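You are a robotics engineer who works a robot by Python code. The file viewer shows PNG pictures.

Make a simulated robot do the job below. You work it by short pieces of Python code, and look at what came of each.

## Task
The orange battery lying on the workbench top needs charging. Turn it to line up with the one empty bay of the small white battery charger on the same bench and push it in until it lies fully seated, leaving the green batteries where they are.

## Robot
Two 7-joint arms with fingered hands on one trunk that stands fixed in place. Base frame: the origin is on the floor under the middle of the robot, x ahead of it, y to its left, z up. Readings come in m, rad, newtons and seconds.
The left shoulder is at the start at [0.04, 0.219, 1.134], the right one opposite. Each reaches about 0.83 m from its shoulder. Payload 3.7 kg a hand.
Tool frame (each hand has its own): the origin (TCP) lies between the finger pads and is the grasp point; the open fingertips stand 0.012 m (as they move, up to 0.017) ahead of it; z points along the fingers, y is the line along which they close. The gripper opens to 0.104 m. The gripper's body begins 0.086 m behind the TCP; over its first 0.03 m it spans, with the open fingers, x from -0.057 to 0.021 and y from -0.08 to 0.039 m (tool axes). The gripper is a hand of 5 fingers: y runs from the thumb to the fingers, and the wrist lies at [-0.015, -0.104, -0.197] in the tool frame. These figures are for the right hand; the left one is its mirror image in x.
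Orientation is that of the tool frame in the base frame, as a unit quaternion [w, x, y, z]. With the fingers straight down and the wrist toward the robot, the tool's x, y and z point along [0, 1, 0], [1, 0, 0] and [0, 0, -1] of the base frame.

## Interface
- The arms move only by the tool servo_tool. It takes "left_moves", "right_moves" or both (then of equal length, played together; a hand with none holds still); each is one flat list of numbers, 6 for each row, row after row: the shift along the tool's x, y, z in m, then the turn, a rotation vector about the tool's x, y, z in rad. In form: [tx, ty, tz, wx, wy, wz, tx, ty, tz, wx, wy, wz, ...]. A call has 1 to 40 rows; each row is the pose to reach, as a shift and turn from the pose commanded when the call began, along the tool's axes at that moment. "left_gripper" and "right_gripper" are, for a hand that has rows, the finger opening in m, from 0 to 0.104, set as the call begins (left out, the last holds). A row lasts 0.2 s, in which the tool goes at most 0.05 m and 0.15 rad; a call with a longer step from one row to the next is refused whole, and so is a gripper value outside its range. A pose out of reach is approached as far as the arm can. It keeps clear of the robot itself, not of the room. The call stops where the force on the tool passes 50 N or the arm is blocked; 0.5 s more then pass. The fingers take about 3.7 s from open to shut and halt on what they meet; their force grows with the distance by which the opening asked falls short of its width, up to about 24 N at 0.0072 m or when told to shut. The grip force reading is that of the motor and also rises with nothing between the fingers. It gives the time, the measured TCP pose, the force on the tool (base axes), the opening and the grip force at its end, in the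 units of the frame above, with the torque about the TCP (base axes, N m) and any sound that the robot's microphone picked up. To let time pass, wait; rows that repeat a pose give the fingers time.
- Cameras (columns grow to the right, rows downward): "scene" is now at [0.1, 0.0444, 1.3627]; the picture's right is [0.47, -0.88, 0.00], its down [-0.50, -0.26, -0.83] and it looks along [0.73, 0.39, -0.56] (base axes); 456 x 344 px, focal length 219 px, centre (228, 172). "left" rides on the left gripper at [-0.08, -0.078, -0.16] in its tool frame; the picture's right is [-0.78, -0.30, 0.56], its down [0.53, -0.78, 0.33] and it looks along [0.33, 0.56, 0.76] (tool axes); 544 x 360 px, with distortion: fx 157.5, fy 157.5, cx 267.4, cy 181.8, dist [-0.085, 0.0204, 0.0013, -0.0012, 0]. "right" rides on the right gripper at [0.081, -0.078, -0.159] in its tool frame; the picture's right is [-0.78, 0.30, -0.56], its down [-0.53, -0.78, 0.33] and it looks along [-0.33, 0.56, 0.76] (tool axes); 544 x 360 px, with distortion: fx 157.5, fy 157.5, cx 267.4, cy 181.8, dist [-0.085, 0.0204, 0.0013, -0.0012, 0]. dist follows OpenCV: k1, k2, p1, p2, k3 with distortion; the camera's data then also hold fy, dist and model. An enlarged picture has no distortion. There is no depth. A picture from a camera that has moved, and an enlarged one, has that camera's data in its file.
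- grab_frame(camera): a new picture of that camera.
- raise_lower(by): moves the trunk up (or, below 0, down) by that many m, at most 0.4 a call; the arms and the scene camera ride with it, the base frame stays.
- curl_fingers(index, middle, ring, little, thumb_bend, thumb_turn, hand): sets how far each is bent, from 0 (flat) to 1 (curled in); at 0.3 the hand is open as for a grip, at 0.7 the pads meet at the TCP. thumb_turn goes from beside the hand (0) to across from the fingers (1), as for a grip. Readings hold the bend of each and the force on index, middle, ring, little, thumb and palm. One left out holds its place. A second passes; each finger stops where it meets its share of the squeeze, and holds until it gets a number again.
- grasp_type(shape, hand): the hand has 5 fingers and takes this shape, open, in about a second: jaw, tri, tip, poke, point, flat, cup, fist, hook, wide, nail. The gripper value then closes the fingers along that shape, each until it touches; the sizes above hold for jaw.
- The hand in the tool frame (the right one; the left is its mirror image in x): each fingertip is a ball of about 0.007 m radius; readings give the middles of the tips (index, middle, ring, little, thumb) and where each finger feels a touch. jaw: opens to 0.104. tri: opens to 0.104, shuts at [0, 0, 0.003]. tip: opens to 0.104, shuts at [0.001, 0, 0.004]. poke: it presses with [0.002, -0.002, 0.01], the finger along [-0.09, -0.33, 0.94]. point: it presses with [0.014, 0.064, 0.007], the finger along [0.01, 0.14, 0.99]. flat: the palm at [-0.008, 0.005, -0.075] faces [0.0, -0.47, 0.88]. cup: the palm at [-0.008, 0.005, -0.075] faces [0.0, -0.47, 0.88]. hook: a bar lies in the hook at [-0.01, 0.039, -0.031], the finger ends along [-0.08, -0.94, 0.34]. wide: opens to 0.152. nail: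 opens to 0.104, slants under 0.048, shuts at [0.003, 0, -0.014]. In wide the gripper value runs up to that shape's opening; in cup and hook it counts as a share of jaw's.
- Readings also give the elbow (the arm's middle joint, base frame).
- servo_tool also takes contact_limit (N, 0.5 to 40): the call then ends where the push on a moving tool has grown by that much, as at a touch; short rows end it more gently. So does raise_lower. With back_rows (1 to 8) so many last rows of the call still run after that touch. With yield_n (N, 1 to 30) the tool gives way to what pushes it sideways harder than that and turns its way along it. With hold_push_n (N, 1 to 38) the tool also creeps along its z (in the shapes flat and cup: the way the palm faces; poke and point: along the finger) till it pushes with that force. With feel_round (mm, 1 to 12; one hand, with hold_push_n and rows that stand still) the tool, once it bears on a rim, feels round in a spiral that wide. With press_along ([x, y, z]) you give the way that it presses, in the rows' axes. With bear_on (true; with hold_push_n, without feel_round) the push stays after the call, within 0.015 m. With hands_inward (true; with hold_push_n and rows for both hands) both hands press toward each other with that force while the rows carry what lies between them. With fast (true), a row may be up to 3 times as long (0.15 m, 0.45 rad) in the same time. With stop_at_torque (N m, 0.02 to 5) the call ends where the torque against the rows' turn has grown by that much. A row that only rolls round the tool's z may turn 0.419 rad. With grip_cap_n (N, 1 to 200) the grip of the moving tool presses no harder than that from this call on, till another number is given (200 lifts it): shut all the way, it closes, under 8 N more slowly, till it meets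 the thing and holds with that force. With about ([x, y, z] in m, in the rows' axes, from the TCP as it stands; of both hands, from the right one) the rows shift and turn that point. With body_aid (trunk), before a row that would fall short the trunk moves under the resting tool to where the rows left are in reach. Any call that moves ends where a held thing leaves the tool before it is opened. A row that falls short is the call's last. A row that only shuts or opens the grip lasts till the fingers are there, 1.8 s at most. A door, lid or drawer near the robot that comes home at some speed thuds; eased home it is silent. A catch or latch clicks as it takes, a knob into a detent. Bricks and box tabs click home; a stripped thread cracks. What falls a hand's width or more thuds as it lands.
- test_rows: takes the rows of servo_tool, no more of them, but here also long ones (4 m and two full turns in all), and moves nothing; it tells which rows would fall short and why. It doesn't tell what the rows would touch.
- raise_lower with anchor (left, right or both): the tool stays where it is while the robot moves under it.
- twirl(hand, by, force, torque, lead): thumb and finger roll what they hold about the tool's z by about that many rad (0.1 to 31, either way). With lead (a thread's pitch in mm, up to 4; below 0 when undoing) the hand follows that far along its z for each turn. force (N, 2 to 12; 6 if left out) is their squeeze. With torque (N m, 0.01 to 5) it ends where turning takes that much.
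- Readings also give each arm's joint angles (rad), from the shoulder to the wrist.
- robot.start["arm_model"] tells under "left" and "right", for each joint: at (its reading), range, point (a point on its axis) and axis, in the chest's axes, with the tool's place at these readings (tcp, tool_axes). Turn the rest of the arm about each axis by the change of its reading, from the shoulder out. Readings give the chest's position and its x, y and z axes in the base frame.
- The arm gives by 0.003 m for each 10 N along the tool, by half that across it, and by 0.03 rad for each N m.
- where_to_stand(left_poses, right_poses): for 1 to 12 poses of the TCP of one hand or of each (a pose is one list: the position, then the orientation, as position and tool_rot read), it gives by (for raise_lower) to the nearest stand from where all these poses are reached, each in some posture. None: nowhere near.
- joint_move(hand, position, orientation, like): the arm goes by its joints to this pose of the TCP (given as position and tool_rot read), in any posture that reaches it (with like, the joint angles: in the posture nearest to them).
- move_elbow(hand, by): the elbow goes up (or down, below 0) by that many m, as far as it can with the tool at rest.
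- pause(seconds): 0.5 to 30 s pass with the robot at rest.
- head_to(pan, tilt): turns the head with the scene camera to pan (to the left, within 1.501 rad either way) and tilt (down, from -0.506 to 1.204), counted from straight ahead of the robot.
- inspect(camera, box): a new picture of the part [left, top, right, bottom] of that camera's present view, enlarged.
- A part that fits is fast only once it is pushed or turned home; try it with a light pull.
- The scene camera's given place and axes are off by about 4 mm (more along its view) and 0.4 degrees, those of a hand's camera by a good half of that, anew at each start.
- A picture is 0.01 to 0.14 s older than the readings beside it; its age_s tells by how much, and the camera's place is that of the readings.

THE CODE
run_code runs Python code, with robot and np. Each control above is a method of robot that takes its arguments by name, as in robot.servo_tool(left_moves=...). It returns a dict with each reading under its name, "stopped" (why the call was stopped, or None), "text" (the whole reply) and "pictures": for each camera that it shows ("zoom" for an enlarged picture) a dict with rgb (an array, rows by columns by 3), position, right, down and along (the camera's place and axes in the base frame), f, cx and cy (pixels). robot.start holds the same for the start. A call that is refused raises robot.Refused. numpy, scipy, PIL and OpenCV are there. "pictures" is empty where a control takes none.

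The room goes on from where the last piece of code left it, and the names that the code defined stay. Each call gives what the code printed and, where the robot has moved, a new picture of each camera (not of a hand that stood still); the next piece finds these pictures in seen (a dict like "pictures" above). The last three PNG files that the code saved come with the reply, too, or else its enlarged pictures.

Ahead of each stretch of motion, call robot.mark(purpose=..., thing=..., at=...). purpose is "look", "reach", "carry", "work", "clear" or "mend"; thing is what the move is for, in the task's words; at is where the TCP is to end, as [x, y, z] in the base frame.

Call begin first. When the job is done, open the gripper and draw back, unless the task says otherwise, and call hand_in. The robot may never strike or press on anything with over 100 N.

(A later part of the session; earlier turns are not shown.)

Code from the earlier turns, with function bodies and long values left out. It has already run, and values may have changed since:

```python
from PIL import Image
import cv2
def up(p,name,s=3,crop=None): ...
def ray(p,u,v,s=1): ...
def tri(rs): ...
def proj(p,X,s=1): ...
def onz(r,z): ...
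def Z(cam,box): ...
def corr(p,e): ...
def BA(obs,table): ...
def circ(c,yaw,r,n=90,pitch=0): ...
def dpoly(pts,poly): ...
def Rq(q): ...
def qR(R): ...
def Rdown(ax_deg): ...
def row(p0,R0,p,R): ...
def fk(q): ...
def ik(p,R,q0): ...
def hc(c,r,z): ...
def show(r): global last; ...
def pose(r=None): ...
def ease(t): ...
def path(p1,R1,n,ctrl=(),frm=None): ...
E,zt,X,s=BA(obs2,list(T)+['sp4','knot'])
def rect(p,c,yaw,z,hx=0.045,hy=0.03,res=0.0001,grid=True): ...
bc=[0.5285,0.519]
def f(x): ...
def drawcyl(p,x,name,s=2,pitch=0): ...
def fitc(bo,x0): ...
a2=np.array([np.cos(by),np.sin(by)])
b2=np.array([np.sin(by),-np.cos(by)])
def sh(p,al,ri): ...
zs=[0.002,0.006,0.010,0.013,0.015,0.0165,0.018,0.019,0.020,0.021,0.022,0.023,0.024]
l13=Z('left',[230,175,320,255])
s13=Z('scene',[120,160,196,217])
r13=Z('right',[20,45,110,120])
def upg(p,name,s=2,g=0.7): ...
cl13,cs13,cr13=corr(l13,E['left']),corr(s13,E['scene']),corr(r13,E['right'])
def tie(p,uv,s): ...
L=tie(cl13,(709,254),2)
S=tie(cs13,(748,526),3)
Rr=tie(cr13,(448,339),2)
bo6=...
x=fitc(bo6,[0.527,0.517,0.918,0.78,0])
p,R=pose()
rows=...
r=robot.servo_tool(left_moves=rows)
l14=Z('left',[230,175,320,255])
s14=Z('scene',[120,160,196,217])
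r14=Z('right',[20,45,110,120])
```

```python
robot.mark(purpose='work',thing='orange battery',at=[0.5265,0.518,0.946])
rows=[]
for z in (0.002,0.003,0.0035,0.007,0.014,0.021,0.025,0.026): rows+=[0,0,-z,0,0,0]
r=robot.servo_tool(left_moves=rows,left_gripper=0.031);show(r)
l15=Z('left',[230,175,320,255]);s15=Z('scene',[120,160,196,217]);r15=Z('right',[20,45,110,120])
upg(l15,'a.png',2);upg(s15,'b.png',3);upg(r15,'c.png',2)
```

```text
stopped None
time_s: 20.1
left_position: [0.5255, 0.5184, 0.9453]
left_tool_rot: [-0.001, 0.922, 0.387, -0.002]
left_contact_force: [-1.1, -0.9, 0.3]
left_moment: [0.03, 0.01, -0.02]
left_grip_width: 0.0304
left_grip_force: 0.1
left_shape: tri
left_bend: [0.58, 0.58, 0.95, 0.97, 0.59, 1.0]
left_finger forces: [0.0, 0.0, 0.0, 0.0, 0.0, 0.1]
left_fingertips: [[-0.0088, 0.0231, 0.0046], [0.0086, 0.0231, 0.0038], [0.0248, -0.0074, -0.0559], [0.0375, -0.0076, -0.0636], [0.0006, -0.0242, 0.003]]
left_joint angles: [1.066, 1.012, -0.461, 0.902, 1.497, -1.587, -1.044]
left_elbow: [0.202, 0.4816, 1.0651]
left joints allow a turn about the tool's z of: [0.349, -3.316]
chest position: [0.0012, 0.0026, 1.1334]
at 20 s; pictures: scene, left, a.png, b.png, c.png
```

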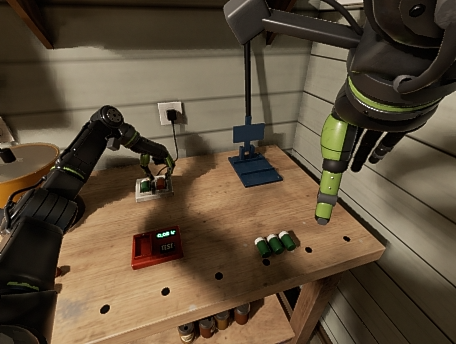

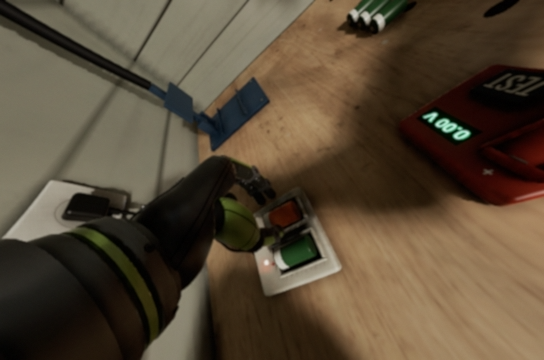

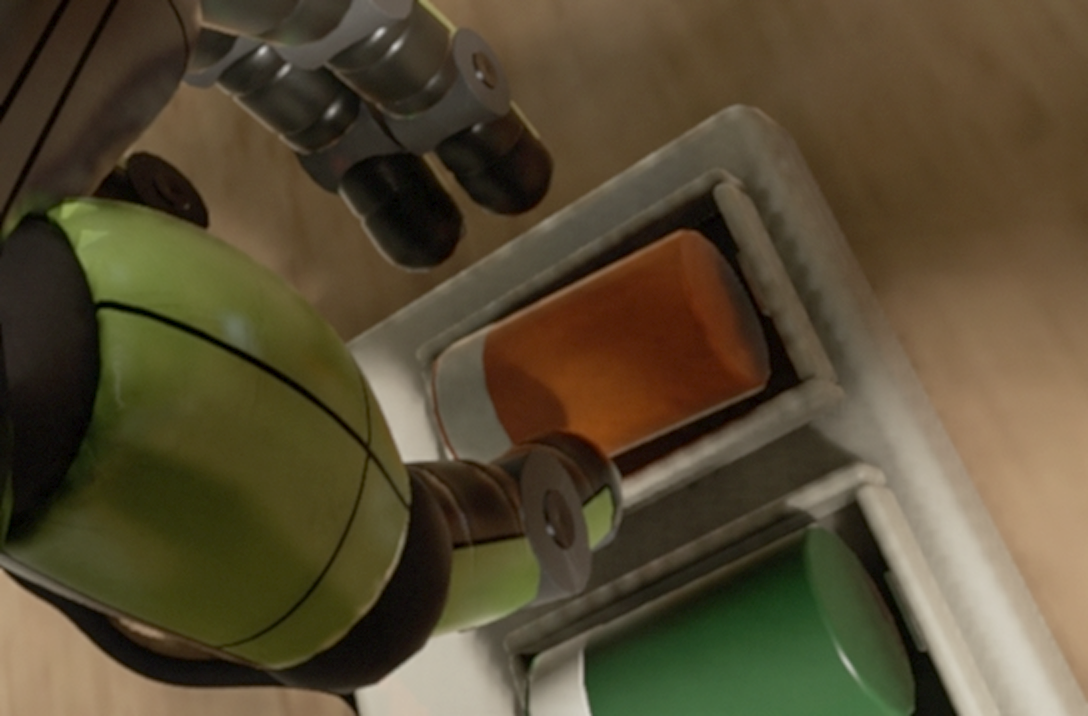

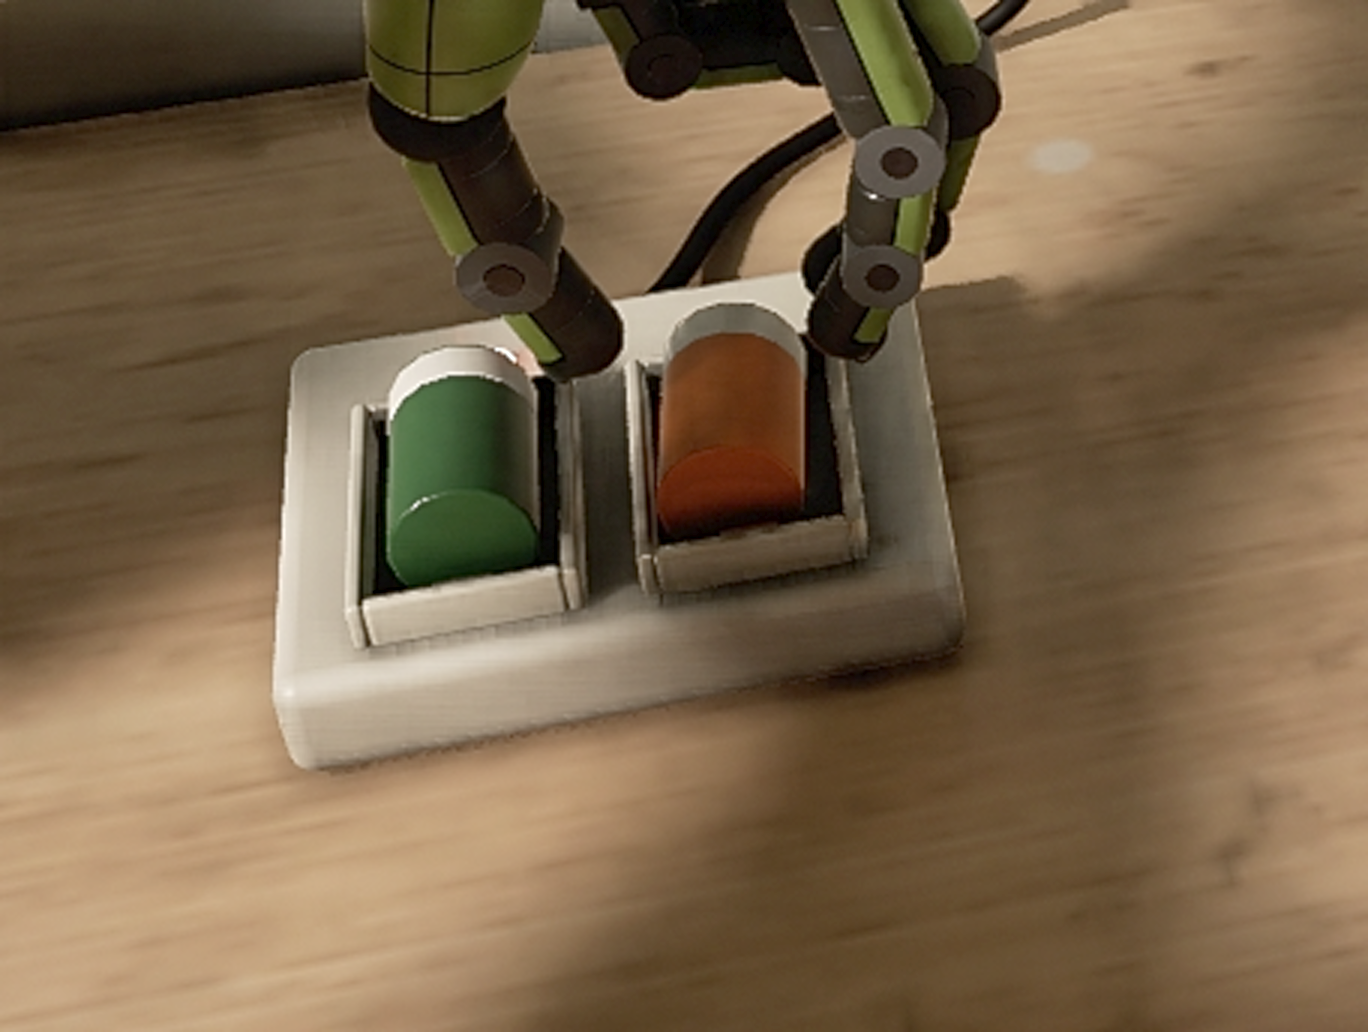

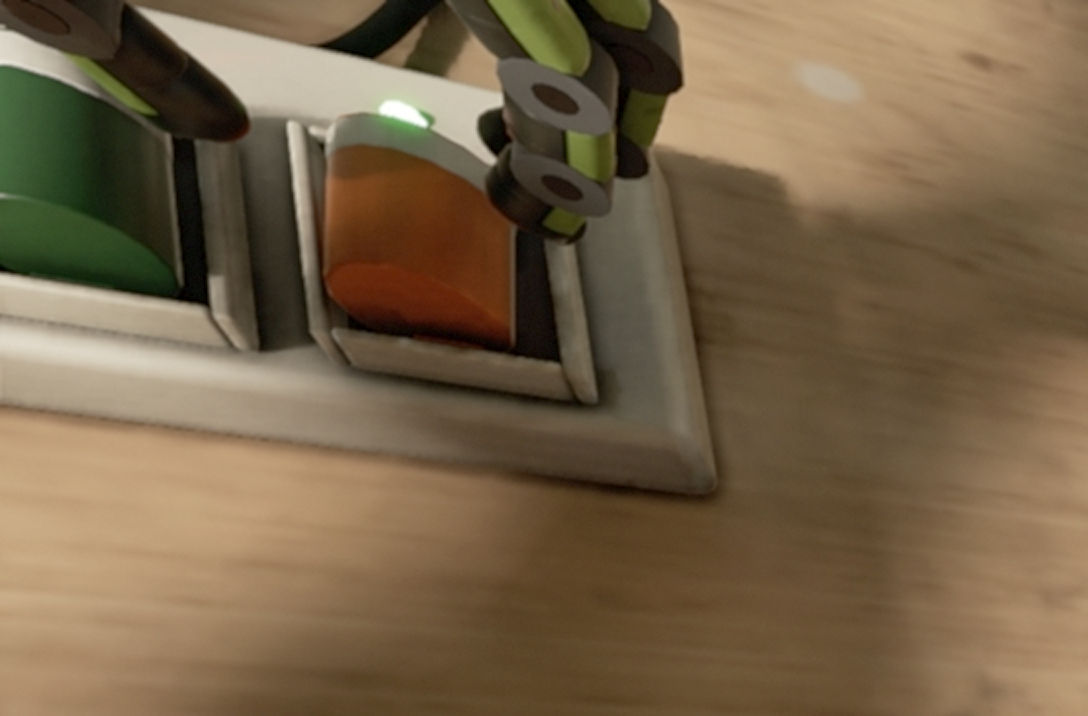

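```python
cl15,cs15,cr15=corr(l15,E['left']),corr(s15,E['scene']),corr(r15,E['right'])
L=tie(cl15,(751,286),2);S=tie(cs15,(748,526),3);Rr=tie(cr15,(449,341),2)
bo7=[(L,2,-1,[(688,229),(722,255),(755,310),(770,365),(758,388),(720,350),(686,285)]),(L,2,1,[(433,380),(438,425),(452,458)]),
(S,3,-1,[(657,500),(677,462),(730,445),(783,460),(803,495)]),(S,3,1,[(735,303),(680,325),(788,324)]),
(Rr,2,-1,[(326,283),(360,263),(435,278),(495,315),(512,345)]),(Rr,2,1,[(329,128),(362,113),(430,129),(485,163)])]
x=fitc(bo7,[0.527,0.517,0.914,0.78,0])
go2=[(S,3,-1,[(460,489),(405,513),(387,555),(515,503),(539,545)]),(S,3,1,[(460,346),(405,370),(520,367),(391,395)]),(Rr,2,-1,[(10,194),(88,213),(155,250),(181,285)]),(L,2,-1,[(818,527),(860,570),(900,645),(914,695),(845,665),(812,590)])]
xg=fitc(go2,[0.492,0.552,0.914,0.78,0])
p,R=pose();print(R.T@(x[:3]-p))
```

```text
plate -0.02873137190399306 -0.0023712838111504386
plate -0.029730564553721677 -0.0002945761790667732
plate -0.028673561318978292 -0.00045680355357380895
[ 0.5258  0.5177  0.914   0.7246 -0.004 ] [41.5141 -0.2288] [1.7 0.4 0.4 0.9 0.5 1.1 0.3 0.9 1.7 2.  0.2 0.2 0.8 0.9 0.6 1.2 3.3 0.1
 1.9 1.5 0.  1.1 0.6 1.3 0.5 0.5 0.1]
along,right -0.00280770525607863 -0.0009973949583504957
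[ 0.4927  0.5524  0.9132  0.7876 -0.0103] [45.1235 -0.5929] [0.2 1.6 0.9 0.  0.6 0.2 0.6 0.1 0.5 0.1 0.7 0.5 1.7 2.1 1.1 0.6 0.1 0.8
 0.3]
along,right -0.0016659678141185377 -0.048924493099453625
[-0.0002  0.0008  0.0313]
at 20 s; pictures: none, as the robot has not moved
```

```python
robot.mark(purpose='work',thing='orange battery',at=[0.526,0.5178,0.935])
rows=[]
for i,z in enumerate((0.0005,0.0012,0.002,0.003,0.0045,0.006,0.0075,0.009,0.0105,0.012,0.013,0.014,0.015,0.016,0.017)): rows+=[0,0.001*min(1,(i+1)/4),z,0,0,0]
r=robot.servo_tool(left_moves=rows,left_gripper=0.004,contact_limit=7);show(r)
l16=Z('left',[230,175,320,255]);s16=Z('scene',[120,160,196,217]);r16=Z('right',[20,45,110,120])
upg(l16,'a.png',2);upg(s16,'b.png',3);upg(r16,'c.png',2)
```

```text
stopped stopped in row 14 (left hand): the force on the tool changed by as much as was asked; the commanded pose now lies on the row's line, as far along as the tool got
time_s: 24.4
left_position: [0.5262, 0.5164, 0.9348]
left_tool_rot: [-0.002, 0.922, 0.387, -0.002]
left_contact_force: [-0.7, -0.7, 2.1]
left_moment: [-0.01, 0.05, 0.01]
left_grip_width: 0.0059
left_grip_force: 0.2
left_shape: tri
left_bend: [0.68, 0.68, 0.95, 0.96, 0.67, 1.0]
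left_finger forces: [0.0, 0.1, 0.0, 0.0, 2.0, 0.0]
left_fingertips: [[-0.0086, 0.0086, 0.0043], [0.0096, 0.0093, 0.0038], [0.0248, -0.0074, -0.0559], [0.0374, -0.0084, -0.062], [-0.0003, -0.0104, 0.0029]]
left_touch: [-, -, -, -, [-0.0001, -0.0087, 0.0091]]
left_joint angles: [1.045, 1.007, -0.456, 0.902, 1.497, -1.569, -1.051]
left_elbow: [0.2002, 0.4847, 1.0605]
left joints allow a turn about the tool's z of: [0.349, -3.316]
chest position: [0.0009, 0.0025, 1.1334]
stopped in row 14 (left hand): the force on the tool changed by as much as was asked; the commanded pose now lies on the row's line, as far along as the tool got
at 24 s; pictures: scene, left, a.png, b.png, c.png
```

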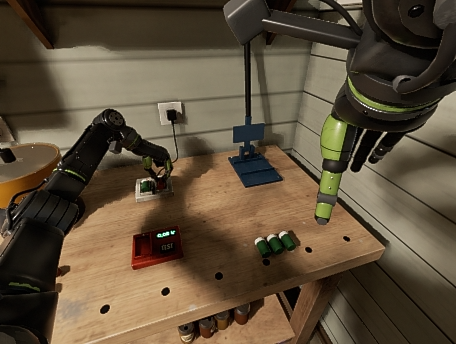

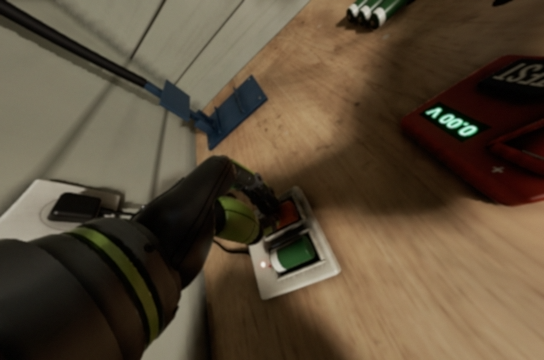

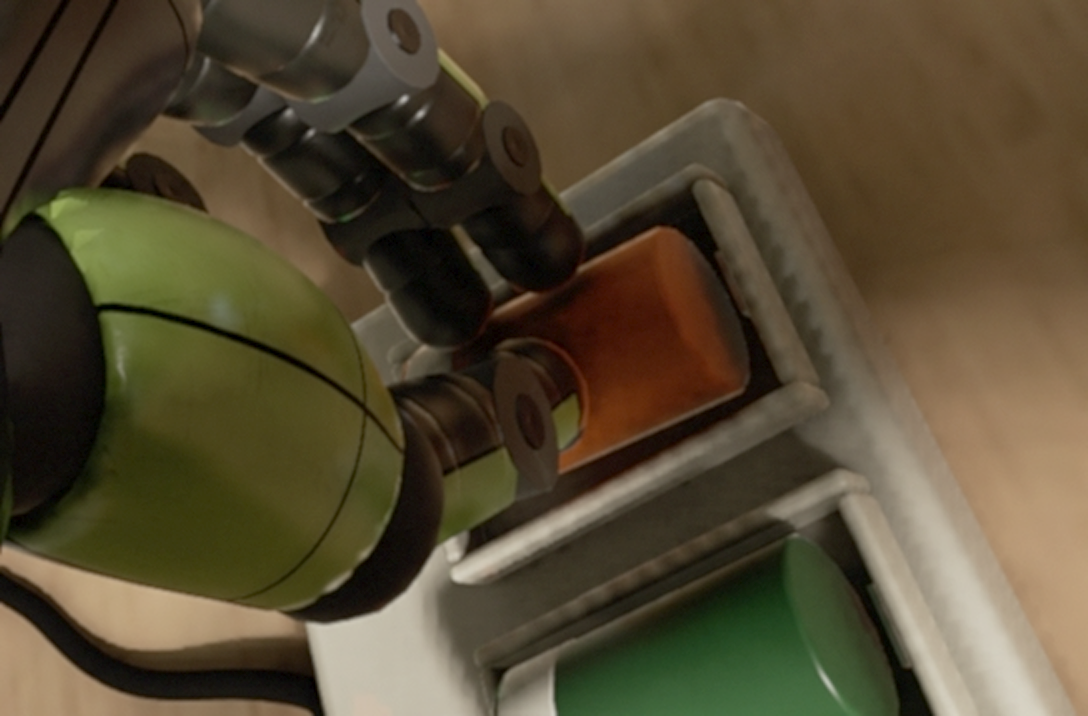

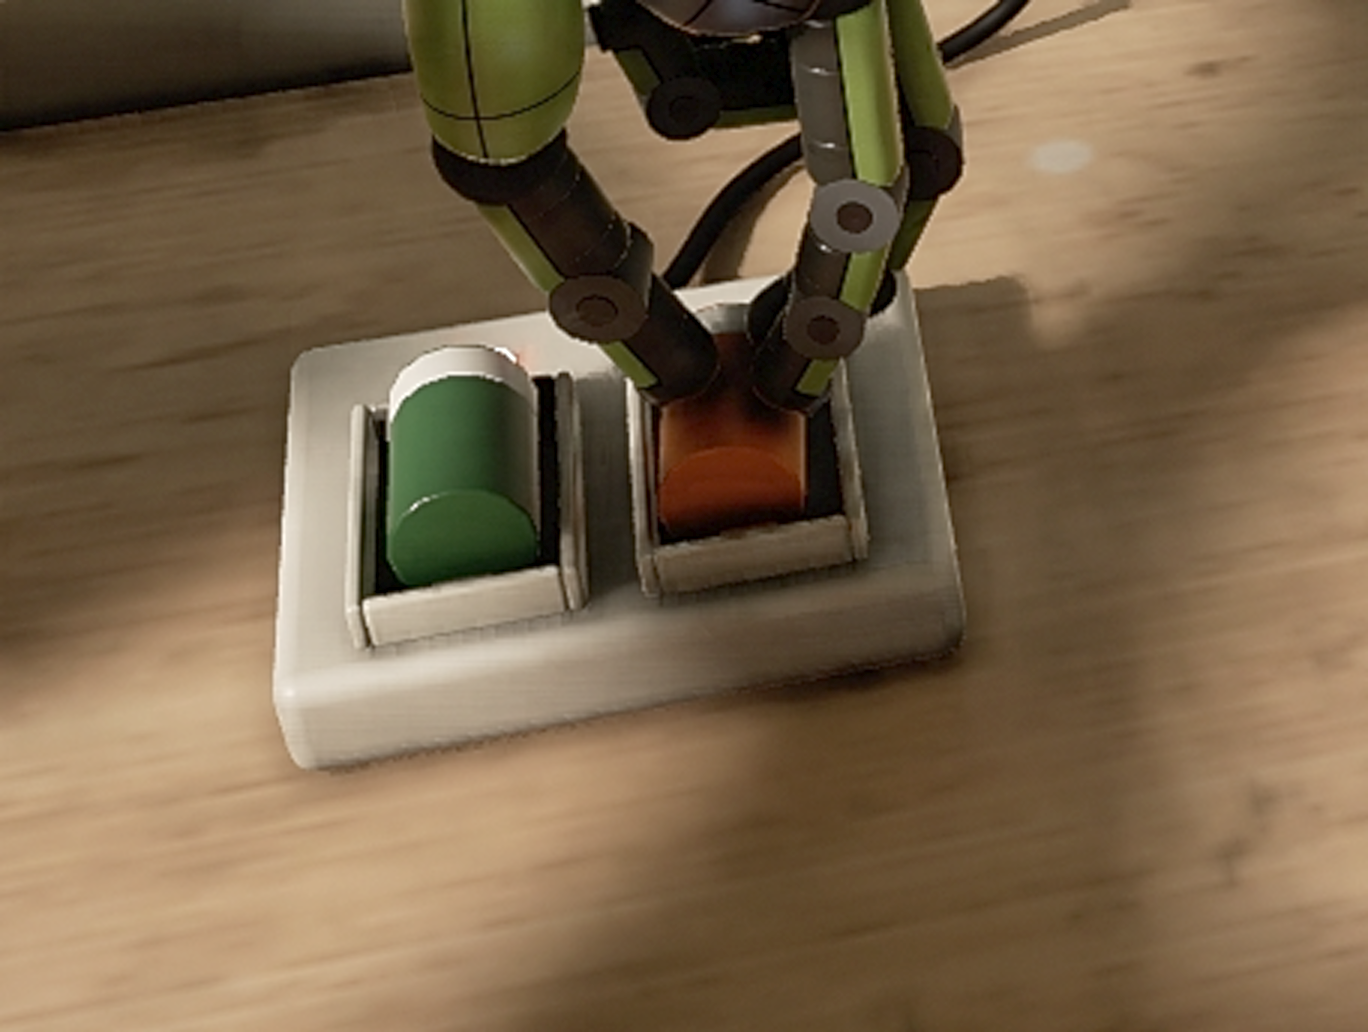

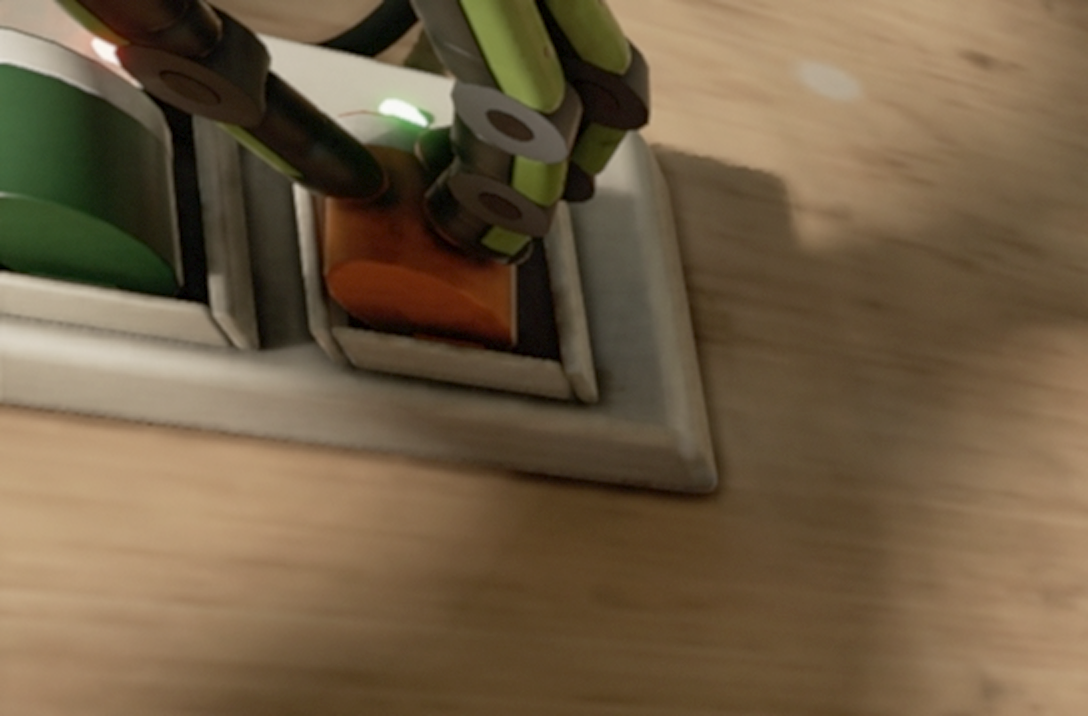

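```python
p,R=pose()
t=[0.46,0.46,1.06]
rows=path(t,R,12,ctrl=[p+[0,0,0.09]])
print(robot.test_rows(left_moves=rows)['text'])
robot.mark(purpose='clear',thing='orange battery',at=t)
r=robot.servo_tool(left_moves=rows,left_gripper=0.07);show(r)
s17=Z('scene',[120,160,196,217]);r17=Z('right',[20,45,110,120]);s18=Z('scene',[120,200,320,330])
upg(s17,'a.png',3);upg(r17,'b.png',2);up(s18,'c.png',3)
```

```text
every row is in reach
left fingertips at the last pose, as now bent (base frame): [[0.459, 0.448, 1.055], [0.472, 0.46, 1.055], [0.471, 0.483, 1.114], [0.479, 0.492, 1.121], [0.452, 0.467, 1.056]]
stopped None
time_s: 27.2
left_position: [0.4582, 0.4602, 1.0598]
left_tool_rot: [-0.001, 0.922, 0.387, -0.002]
left_contact_force: [0.0, 0.1, -0.1]
left_moment: [-0.01, 0.03, 0.0]
left_grip_width: 0.0692
left_grip_force: 0.1
left_shape: tri
left_bend: [0.43, 0.43, 0.95, 0.96, 0.44, 0.99]
left_finger forces: [0.1, 0.0, 0.0, 0.0, 0.1, 0.0]
left_fingertips: [[-0.0089, 0.042, 0.0039], [0.0082, 0.0424, 0.004], [0.0248, -0.0074, -0.0559], [0.0374, -0.0084, -0.062], [0.0004, -0.0428, 0.0024]]
left_joint angles: [1.045, 1.178, -0.339, 1.388, 1.634, -1.747, -0.634]
left_elbow: [0.1596, 0.5112, 1.0848]
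left joints allow a turn about the tool's z of: [0.698, -1.745]
chest position: [0.0009, 0.0026, 1.1334]
at 27 s; pictures: scene, left, a.png, b.png, c.png
```

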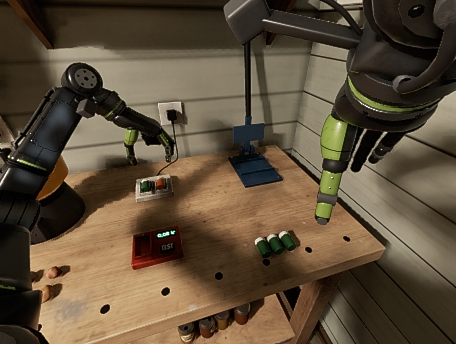

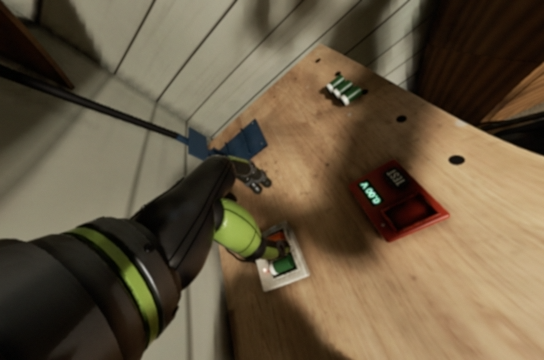

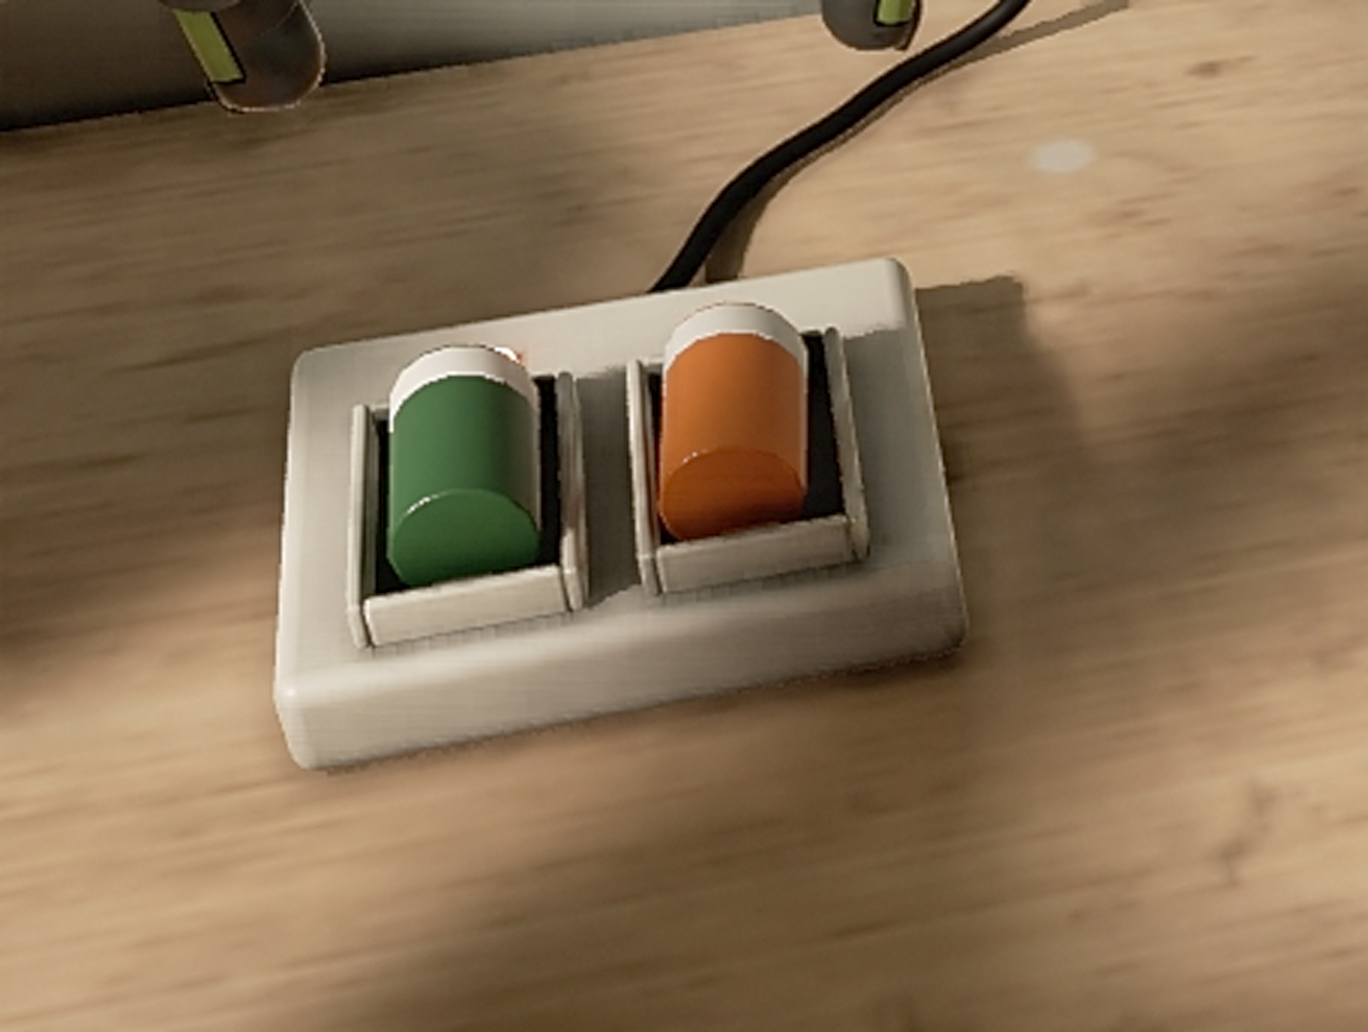

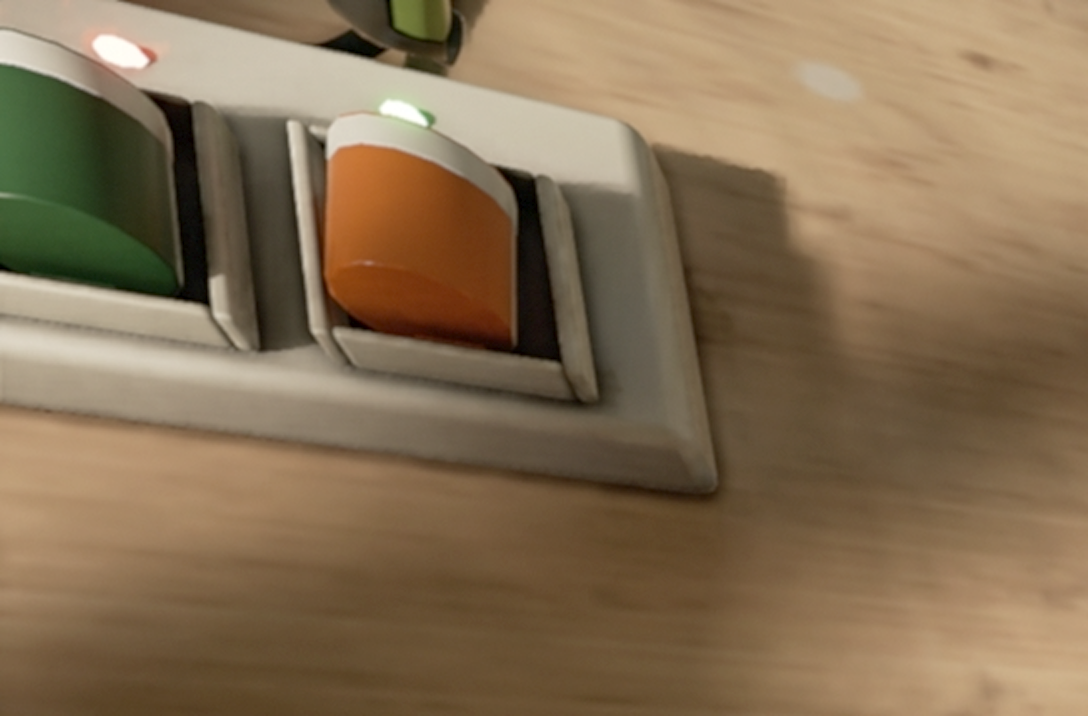

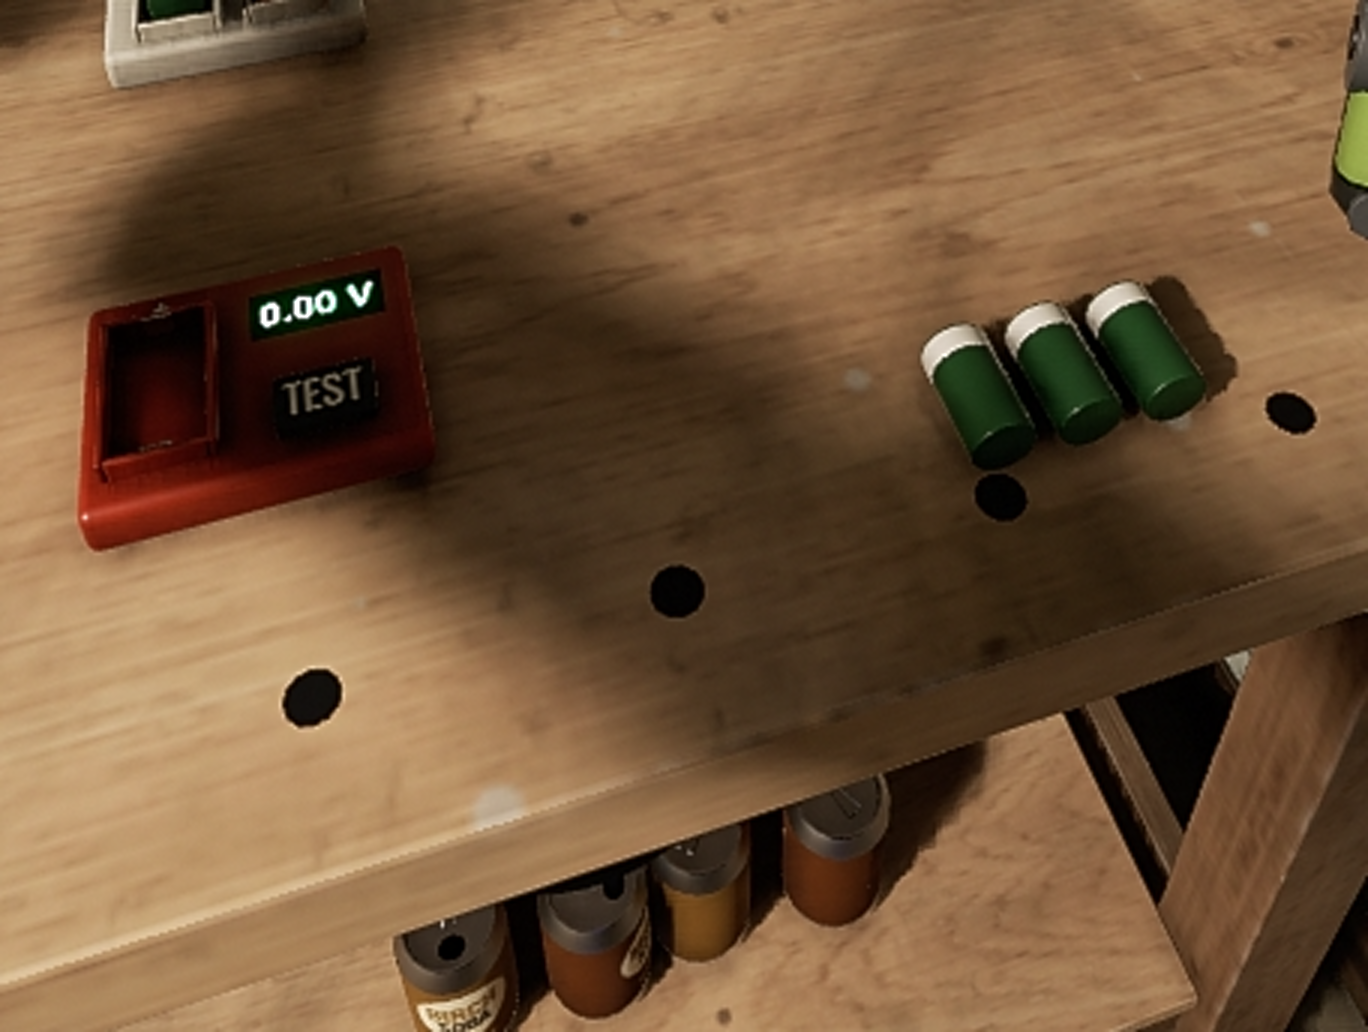

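Request:
hand_in()

```text
Handed in.
```

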